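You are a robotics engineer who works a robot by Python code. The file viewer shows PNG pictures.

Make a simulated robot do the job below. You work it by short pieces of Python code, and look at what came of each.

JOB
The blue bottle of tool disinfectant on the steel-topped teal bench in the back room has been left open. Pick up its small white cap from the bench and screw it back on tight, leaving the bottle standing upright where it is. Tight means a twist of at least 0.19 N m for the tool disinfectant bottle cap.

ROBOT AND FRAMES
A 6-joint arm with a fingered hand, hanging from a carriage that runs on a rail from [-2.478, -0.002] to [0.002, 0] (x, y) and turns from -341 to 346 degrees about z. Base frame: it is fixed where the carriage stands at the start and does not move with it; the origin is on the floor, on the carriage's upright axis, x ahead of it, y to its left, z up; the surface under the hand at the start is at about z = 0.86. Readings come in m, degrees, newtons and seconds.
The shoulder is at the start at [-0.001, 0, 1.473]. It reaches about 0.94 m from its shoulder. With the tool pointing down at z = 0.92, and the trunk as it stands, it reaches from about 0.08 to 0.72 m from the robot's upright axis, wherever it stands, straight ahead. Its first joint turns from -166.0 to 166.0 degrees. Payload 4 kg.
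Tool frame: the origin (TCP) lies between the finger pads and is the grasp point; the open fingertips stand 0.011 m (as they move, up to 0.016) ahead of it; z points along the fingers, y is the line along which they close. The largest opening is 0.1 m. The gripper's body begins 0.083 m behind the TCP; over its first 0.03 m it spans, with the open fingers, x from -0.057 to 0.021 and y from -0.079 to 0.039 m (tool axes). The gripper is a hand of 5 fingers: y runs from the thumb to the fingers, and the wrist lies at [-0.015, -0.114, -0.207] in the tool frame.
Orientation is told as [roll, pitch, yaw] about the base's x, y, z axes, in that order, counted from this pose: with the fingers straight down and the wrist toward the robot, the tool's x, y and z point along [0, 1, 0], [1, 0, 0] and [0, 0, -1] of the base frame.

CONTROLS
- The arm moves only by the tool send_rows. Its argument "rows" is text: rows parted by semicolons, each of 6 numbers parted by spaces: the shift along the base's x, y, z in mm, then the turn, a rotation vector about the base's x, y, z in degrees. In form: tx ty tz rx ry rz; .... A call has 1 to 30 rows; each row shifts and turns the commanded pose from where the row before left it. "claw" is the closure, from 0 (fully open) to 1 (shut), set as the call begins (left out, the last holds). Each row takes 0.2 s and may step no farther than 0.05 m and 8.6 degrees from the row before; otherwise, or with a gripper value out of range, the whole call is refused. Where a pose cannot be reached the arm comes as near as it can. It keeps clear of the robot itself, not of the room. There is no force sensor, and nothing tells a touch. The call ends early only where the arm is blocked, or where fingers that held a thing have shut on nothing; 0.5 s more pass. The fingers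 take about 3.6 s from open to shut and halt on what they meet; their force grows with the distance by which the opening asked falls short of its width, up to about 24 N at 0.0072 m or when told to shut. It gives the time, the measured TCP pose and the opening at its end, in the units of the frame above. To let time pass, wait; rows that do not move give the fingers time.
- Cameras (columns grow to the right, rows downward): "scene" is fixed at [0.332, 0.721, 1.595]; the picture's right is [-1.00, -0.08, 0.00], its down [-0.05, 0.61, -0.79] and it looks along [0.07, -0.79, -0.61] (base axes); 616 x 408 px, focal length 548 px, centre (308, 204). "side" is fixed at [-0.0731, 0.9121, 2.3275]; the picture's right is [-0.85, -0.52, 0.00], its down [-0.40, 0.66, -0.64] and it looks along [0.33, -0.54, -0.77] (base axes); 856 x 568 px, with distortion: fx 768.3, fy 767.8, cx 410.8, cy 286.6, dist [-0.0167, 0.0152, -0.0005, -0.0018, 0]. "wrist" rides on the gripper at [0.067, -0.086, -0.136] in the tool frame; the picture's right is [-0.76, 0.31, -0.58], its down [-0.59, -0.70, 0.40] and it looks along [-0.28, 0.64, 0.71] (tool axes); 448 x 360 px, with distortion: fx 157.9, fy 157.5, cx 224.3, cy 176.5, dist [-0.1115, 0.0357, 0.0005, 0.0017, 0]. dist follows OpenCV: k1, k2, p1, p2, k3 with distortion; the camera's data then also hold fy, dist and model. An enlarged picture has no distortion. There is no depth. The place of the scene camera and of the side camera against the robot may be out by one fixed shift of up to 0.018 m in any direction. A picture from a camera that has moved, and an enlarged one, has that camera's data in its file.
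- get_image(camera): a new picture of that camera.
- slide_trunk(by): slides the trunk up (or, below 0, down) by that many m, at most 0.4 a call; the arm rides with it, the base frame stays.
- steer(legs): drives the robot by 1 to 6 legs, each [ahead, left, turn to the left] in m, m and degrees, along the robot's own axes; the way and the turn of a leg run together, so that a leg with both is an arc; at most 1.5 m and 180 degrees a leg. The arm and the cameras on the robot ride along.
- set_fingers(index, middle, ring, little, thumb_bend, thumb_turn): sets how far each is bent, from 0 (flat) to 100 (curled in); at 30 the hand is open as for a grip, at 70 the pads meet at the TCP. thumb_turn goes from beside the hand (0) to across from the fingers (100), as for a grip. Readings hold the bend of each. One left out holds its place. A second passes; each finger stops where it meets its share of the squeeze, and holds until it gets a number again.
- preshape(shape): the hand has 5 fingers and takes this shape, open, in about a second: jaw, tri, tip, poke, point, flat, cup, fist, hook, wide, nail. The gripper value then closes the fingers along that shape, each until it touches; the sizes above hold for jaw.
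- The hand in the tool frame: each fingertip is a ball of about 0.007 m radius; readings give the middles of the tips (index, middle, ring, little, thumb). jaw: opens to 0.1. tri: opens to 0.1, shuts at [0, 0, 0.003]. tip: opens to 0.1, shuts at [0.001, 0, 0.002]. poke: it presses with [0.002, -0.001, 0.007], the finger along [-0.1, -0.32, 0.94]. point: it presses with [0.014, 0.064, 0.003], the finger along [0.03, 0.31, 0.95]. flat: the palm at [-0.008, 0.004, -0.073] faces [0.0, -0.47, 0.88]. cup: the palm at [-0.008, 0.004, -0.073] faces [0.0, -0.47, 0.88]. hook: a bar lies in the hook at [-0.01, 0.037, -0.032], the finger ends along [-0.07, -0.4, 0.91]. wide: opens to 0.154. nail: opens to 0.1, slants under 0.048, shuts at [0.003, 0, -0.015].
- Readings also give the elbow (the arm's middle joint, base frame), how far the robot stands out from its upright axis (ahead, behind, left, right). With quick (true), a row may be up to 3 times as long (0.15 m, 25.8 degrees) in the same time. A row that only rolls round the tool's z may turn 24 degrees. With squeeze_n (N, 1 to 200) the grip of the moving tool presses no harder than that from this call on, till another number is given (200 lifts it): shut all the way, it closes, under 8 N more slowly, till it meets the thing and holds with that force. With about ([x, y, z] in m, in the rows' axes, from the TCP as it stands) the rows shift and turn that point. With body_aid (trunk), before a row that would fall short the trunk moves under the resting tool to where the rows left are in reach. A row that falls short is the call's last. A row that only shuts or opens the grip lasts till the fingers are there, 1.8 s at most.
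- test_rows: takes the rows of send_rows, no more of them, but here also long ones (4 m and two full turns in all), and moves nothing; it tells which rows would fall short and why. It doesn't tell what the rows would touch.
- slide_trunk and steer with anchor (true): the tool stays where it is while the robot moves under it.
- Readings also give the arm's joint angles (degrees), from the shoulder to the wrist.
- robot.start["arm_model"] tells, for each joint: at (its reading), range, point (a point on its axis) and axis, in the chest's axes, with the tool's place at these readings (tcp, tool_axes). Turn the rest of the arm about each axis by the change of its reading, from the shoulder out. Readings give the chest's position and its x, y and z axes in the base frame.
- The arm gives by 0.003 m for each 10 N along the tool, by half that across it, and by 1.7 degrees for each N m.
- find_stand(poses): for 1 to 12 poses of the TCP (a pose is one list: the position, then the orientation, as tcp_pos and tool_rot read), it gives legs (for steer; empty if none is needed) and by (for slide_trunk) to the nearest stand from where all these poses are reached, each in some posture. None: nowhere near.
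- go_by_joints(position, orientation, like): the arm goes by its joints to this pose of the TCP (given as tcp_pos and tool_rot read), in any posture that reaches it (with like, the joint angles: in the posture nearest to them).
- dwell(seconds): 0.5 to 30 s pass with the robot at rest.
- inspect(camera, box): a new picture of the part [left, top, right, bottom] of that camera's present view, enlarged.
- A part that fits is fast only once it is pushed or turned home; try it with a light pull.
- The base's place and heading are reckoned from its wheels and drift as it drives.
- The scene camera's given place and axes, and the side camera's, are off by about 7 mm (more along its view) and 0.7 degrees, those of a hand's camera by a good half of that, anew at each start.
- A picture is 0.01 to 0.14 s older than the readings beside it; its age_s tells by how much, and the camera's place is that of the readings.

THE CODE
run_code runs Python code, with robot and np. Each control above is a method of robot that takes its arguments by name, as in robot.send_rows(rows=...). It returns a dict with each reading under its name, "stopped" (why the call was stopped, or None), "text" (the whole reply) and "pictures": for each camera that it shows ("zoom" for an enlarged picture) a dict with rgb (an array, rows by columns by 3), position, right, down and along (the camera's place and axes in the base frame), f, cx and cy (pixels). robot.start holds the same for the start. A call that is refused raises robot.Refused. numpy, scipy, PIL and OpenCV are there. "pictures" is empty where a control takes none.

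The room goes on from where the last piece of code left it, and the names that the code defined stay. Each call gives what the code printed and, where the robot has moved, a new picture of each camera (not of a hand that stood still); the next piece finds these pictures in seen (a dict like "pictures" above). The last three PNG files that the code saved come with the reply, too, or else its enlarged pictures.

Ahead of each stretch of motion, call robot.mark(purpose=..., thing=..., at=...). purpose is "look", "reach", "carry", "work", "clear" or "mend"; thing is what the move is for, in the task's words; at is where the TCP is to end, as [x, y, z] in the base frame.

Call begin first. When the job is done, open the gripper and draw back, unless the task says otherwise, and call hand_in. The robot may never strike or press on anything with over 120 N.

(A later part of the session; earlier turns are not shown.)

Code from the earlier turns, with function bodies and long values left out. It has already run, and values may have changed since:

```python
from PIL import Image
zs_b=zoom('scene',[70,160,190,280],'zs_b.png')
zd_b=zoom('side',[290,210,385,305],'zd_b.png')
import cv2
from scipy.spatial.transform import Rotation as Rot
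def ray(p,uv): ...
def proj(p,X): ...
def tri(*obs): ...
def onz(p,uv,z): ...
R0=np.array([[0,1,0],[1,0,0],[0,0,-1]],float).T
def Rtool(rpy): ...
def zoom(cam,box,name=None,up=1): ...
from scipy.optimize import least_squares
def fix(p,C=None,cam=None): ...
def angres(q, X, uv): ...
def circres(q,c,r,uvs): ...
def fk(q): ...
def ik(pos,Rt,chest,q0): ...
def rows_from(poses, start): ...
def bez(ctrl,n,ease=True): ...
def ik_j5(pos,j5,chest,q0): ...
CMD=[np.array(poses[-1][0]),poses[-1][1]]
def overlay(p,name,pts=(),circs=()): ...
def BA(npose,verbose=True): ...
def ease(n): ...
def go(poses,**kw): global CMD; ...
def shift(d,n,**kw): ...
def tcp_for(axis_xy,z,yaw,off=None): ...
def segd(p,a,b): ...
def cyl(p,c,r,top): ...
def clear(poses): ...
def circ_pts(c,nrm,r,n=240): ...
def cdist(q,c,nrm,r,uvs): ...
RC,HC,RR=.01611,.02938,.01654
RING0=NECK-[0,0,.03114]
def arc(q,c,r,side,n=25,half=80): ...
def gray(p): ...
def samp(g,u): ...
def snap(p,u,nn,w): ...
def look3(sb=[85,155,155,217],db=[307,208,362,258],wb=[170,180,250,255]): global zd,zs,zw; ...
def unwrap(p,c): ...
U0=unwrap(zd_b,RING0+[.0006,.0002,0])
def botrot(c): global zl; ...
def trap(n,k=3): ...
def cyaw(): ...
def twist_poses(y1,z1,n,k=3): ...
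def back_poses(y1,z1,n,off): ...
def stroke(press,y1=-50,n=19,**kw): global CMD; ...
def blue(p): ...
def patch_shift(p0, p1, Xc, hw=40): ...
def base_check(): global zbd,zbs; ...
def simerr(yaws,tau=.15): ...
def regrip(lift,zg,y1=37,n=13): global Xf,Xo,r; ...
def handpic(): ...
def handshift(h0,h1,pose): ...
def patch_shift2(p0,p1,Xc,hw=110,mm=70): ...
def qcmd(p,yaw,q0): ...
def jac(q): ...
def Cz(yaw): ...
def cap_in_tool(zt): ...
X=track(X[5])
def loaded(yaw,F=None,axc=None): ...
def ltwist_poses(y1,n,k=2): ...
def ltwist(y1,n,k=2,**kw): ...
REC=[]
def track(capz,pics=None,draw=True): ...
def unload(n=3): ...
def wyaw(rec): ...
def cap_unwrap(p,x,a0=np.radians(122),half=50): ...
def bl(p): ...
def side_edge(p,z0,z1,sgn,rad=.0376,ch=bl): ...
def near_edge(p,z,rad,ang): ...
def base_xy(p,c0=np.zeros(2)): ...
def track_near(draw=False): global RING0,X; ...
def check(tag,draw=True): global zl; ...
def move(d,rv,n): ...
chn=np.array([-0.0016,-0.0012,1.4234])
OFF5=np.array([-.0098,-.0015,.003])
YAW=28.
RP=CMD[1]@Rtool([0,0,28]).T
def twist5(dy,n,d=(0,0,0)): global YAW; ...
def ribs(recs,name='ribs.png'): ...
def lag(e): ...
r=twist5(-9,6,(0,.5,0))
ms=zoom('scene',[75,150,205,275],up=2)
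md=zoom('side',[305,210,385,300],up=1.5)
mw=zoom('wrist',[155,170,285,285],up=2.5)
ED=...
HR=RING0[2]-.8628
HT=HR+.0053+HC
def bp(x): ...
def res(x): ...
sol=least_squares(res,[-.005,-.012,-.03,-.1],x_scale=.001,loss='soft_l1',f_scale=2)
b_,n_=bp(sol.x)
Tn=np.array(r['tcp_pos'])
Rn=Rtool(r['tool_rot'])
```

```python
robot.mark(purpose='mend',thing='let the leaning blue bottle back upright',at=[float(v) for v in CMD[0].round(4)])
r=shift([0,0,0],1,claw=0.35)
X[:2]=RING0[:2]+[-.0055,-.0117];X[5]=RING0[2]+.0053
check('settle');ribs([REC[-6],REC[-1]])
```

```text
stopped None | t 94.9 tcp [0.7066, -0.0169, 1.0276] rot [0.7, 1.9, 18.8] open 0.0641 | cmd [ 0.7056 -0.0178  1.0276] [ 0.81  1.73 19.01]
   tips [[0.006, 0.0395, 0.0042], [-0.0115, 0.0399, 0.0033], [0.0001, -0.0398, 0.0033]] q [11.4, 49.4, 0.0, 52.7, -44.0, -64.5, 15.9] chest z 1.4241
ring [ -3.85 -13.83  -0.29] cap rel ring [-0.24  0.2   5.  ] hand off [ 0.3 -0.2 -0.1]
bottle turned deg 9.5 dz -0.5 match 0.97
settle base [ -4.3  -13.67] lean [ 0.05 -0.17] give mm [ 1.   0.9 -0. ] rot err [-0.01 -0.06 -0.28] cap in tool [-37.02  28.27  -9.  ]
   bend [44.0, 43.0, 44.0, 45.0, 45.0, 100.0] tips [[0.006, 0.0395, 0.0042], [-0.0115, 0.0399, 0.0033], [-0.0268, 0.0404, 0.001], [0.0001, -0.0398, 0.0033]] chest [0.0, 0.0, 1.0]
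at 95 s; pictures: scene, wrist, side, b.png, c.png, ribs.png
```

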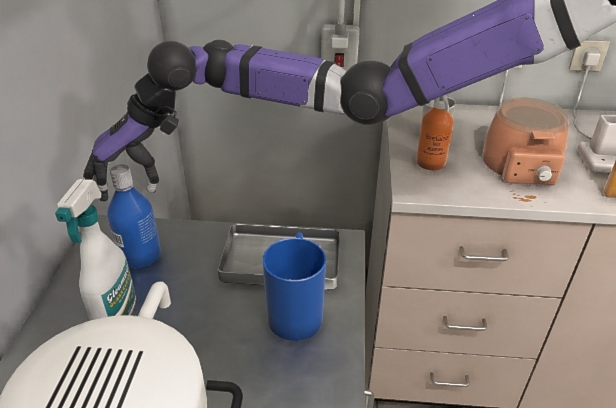

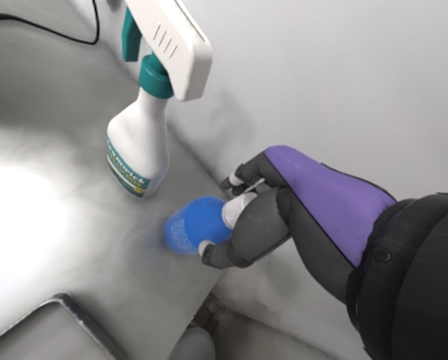

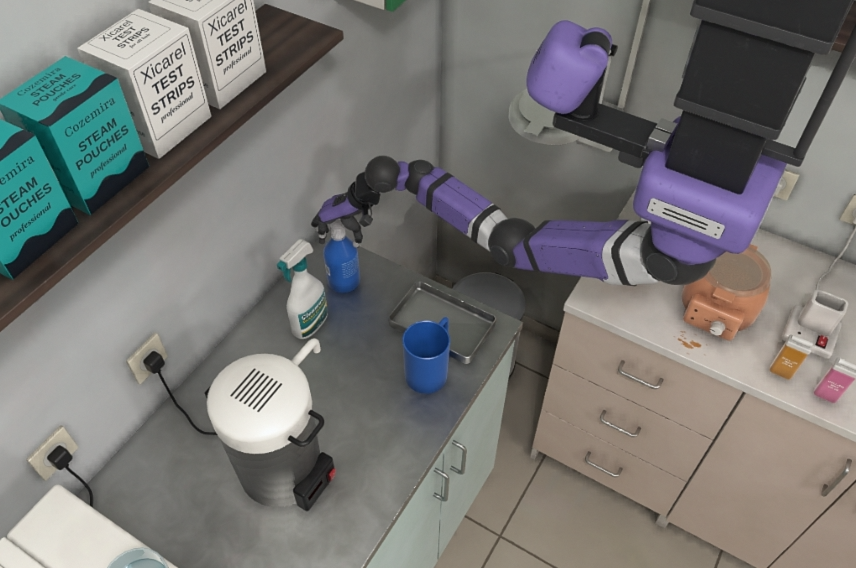

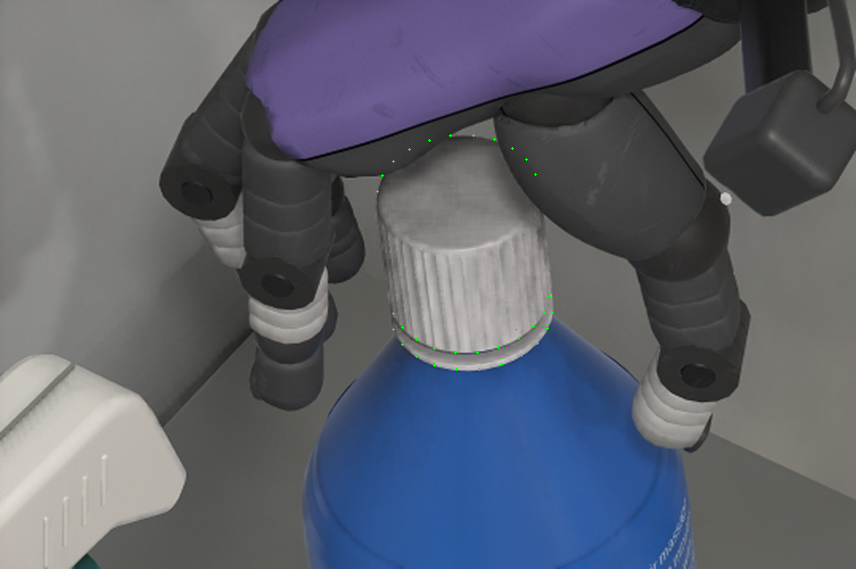

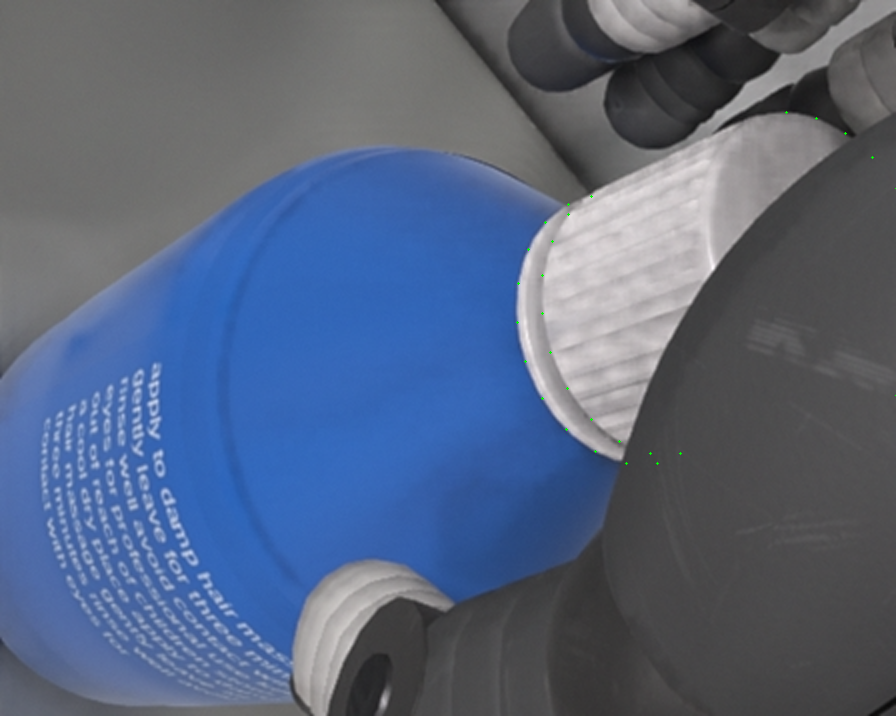

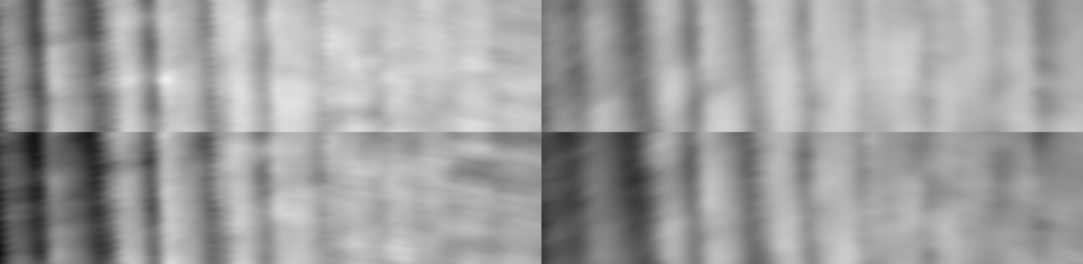

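```python
tags=['open4','s4 10','s4 0','open5','press5c','t15','unl5','open6b','settle']
sel=[[e for e in REC if e['tag']==t][0] for t in tags];ims=[];prof=[]
import io,contextlib
for e in sel:
    x=e['X'].copy();x[3:5]=x[:2];x[5]=RING0[2]+.0053
    with contextlib.redirect_stdout(io.StringIO()):
        U=unwrap(e['zl'],x[:3]);m=cv2.matchTemplate(U,U0[14:-14,270:400],cv2.TM_CCOEFF_NORMED);b=(cv2.minMaxLoc(m)[3][0]-270)*.25
    row=[cap_unwrap(e[k],x,np.radians(125+b),55) for k in ('zs','zd')];ims.append(np.hstack(row))
    print(e['tag'],'bottle',b,'lag',lag(e),round(np.mean(lag(e)),2),'cap z',round((e['X'][5]-e['X'][2])*1000,2))
Image.fromarray(cv2.resize(np.clip((np.vstack(ims)-90)*2.0,0,255).astype(np.uint8),None,fx=1.5,fy=1.1)).save('ribs.png')
base=[np.mean(lag(e)) for e in REC if e['tag'] in('s4 37','back 37','open5','grip5','grip5b','press5','press5b','squeeze5','press5c','unl5','back28','open6','open6b','grip6','press6','press6b','t19','settle')]
print('no-twist baseline',np.mean(base).round(3),'+-',np.std(base).round(3))
for t in ('s4 10','s4 0','t15','t9'):
    e=[e for e in REC if e['tag']==t][0];print(t,'torque',round((np.mean(lag(e))-np.mean(base))/1.7,2))
```

```text
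open4 bottle -22.25 lag [-0.02, -0.1, -0.11] -0.08 cap z 5.39
s4 10 bottle -27.75 lag [0.25, 0.3, 0.26] 0.27 cap z 5.29
s4 0 bottle -31.75 lag [0.09, 0.2, 0.05] 0.11 cap z 5.01
open5 bottle 8.75 lag [-0.14, -0.3, -0.2] -0.21 cap z 5.24
press5c bottle 2.25 lag [-0.12, -0.29, -0.2] -0.2 cap z 5.51
t15 bottle 1.0 lag [0.28, 0.41, 0.18] 0.29 cap z 5.41
unl5 bottle -15.5 lag [-0.19, -0.2, -0.25] -0.21 cap z 5.28
open6b bottle 14.75 lag [-0.18, -0.3, -0.26] -0.25 cap z 5.2
settle bottle 9.25 lag [-0.11, -0.21, -0.28] -0.2 cap z 5.0
no-twist baseline -0.207 +- 0.049
s4 10 torque 0.28
s4 0 torque 0.19
t15 torque 0.29
t9 torque 0.13
at 95 s; pictures: ribs.png
```

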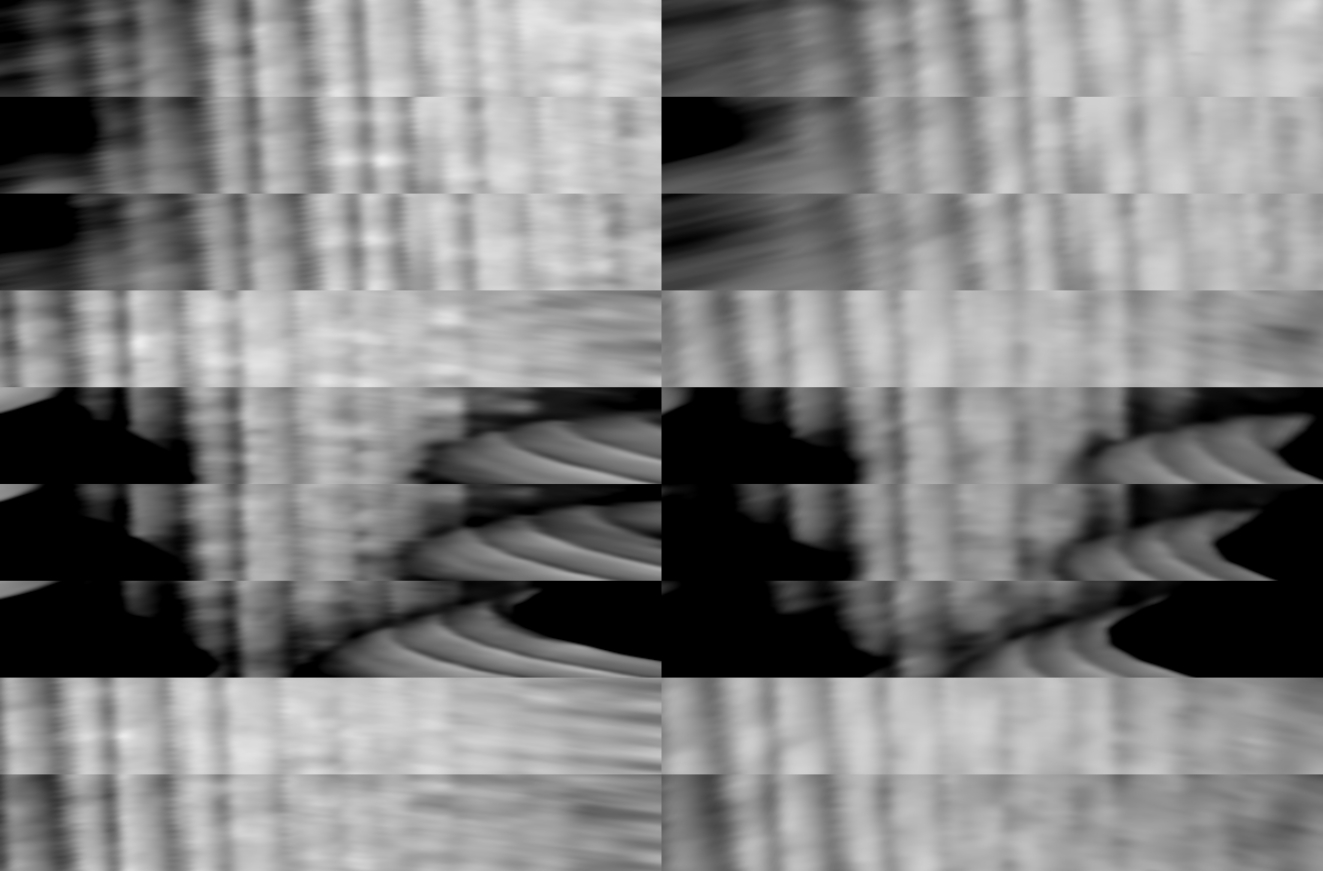

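```python
p0=CMD[0].copy();pe=np.array([.625,-.035,1.165])
path=bez([p0,p0+[.002,-.002,.09],[.69,-.025,1.155],pe],10)
L=np.cumsum(np.linalg.norm(np.diff(np.vstack([p0,path]),axis=0),axis=1));u=L/L[-1]
e0=Rot.from_matrix(CMD[1]@R0.T).as_euler('xyz',degrees=True);e1=np.array([0,-22,12.]);ps=[];q=r['joint angles'];ok=True
for w,uu in zip(path,u):
    k=np.clip((uu-.2)/.8,0,1);R=Rtool(e0+(e1-e0)*k);ps.append((w,R));q,er,_=ik(w,R,chn,q);print(w.round(3),q.round(0),round(er,1));ok&=er<.1 and abs(q[4])<82
t=robot.test_rows(rows=rows_from(ps,CMD))['text'];print(ok,t[:200],clear(ps))
if ok and t.startswith('every row'):
    robot.mark(purpose='clear',thing='blue bottle with its cap on',at=[float(v) for v in pe])
    r=go(ps,claw=0.0)
```

```text
[ 0.706 -0.018  1.032] [ 12.  50.   0.  53. -45. -65.  17.] 0.0
[ 0.706 -0.018  1.045] [ 12.  51.   0.  54. -48. -66.  20.] 0.0
[ 0.705 -0.019  1.065] [ 12.  52.   0.  55. -53. -67.  25.] 0.0
[ 0.702 -0.02   1.09 ] [ 13.  50.   0.  62. -59. -67.  32.] 0.0
[ 0.695 -0.022  1.117] [ 15.  48.   0.  70. -64. -66.  39.] 0.0
[ 0.68  -0.026  1.14 ] [ 16.  46.   0.  80. -70. -65.  47.] 0.0
[ 0.66  -0.029  1.155] [ 18.  42.   0.  89. -75. -64.  53.] 0.0
[ 0.642 -0.032  1.162] [ 19.  39.   0.  96. -77. -63.  56.] 0.0
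[ 0.629 -0.034  1.164] [ 20.  36.   0. 101. -77. -62.  57.] 0.0
[ 0.625 -0.035  1.165] [ 20.  35.   0. 103. -77. -62.  57.] 0.0
True every row is in reach
fingertips at the last pose, as now bent (base frame): [[0.661, -0.021, 1.176], [0.665, -0.037, 1.177], [0.668, -0.053, 1.179], [0.666, -0.07, 1.193], [0.59, -0.042, 1.147]] {'mug': np.float64(0.22), 'steamer': np.float64(0.233), 'spray': np.float64(0.052), 'bottle': np.float64(-0.017)}
stopped None | t 97.4 tcp [0.6255, -0.0363, 1.1641] rot [-0.2, -22.1, 11.9] open 0.0996 | cmd [ 0.625 -0.035  1.165] [ -0. -22.  12.]
   tips [[0.0063, 0.0553, 0.0001], [-0.0109, 0.0565, 0.004], [-0.0001, -0.0592, 0.0029]] q [20.5, 35.2, 0.0, 102.4, -76.4, -61.8, 56.5] chest z 1.424
at 97 s; pictures: scene, wrist, side
```

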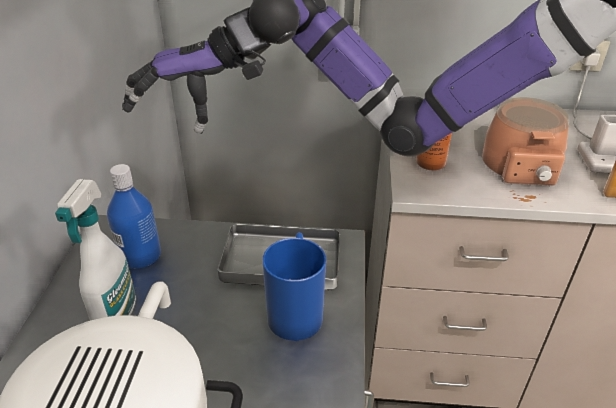

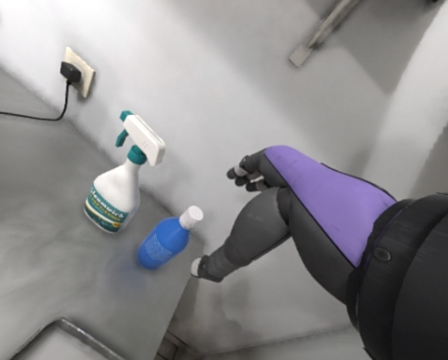

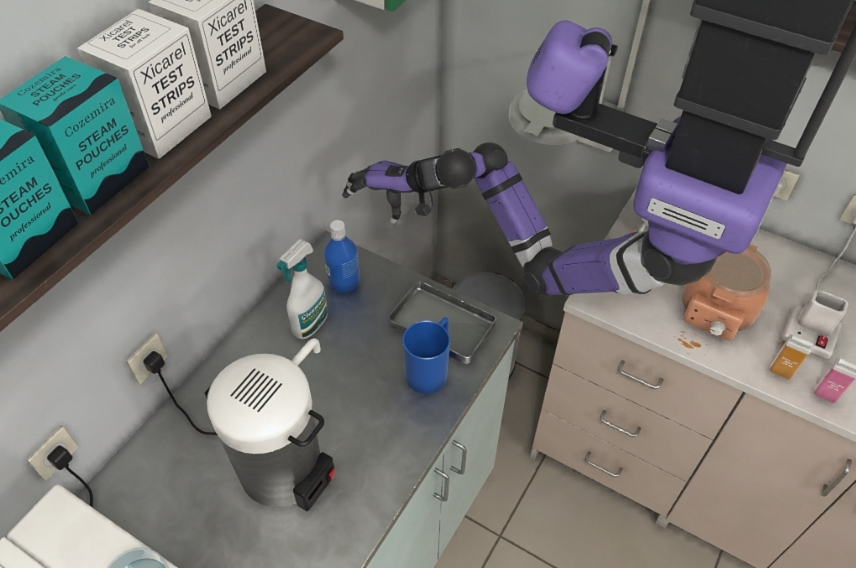

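```python
botrot(X[:3]);print('base shift mm',(base_xy(zl,X[:2]-RING0[:2])*1000).round(1))
fs=zoom('scene',[70,160,190,280])
Image.fromarray(np.hstack([zs_b['rgb'],fs['rgb']])).save('a.png')
Image.fromarray(np.hstack([zd_b['rgb'][:,:640],zl['rgb'][:,:640]])).save('b.png')
```

```text
bottle turned deg 9.25 dz -0.5 match 0.98
base shift mm [ -4.3 -13.7]
at 97 s; pictures: a.png, b.png
```

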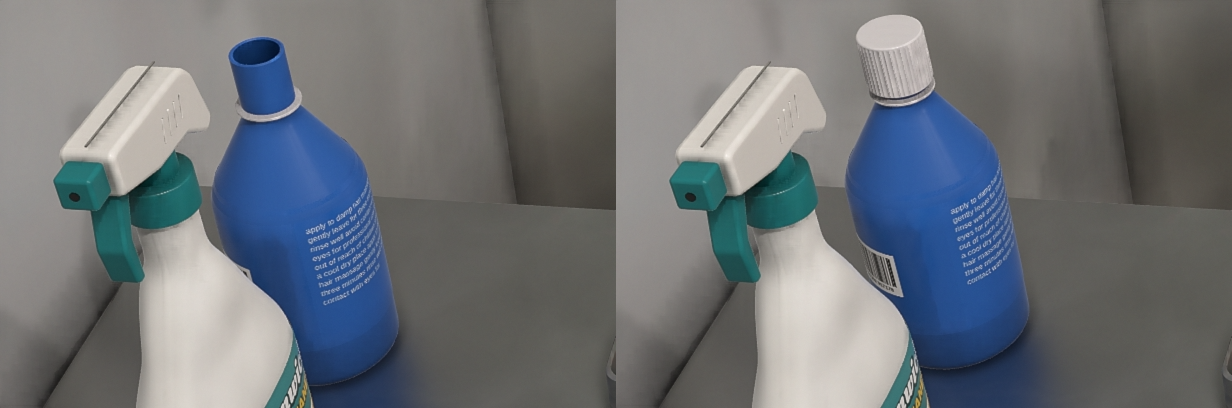

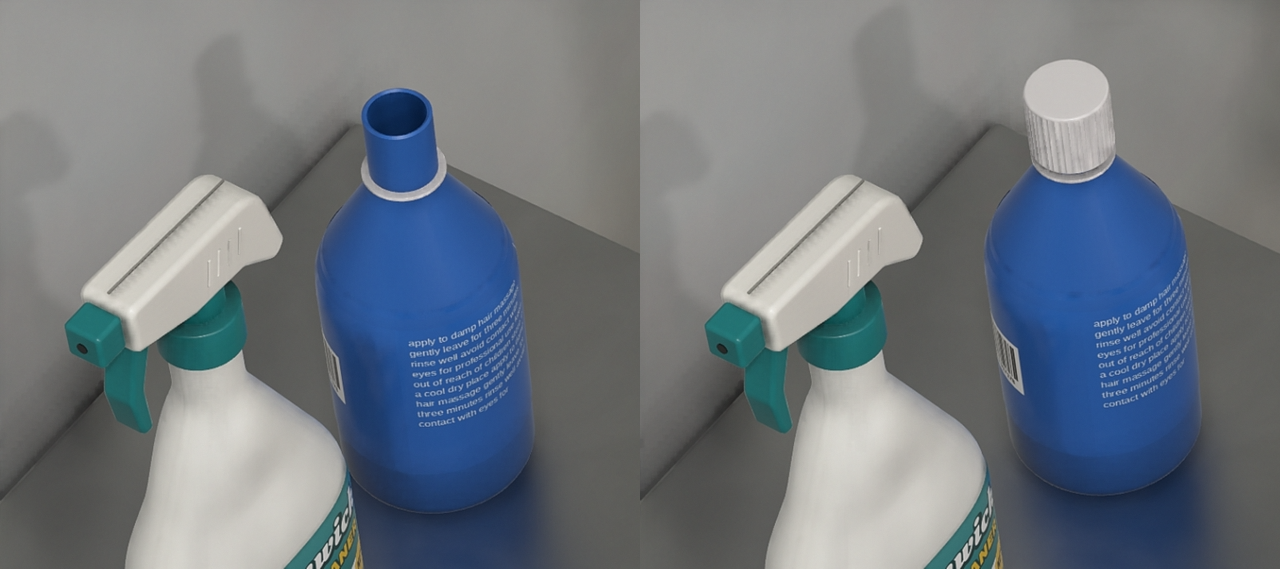

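Request:
hand_in()

```text
Handed in.
```

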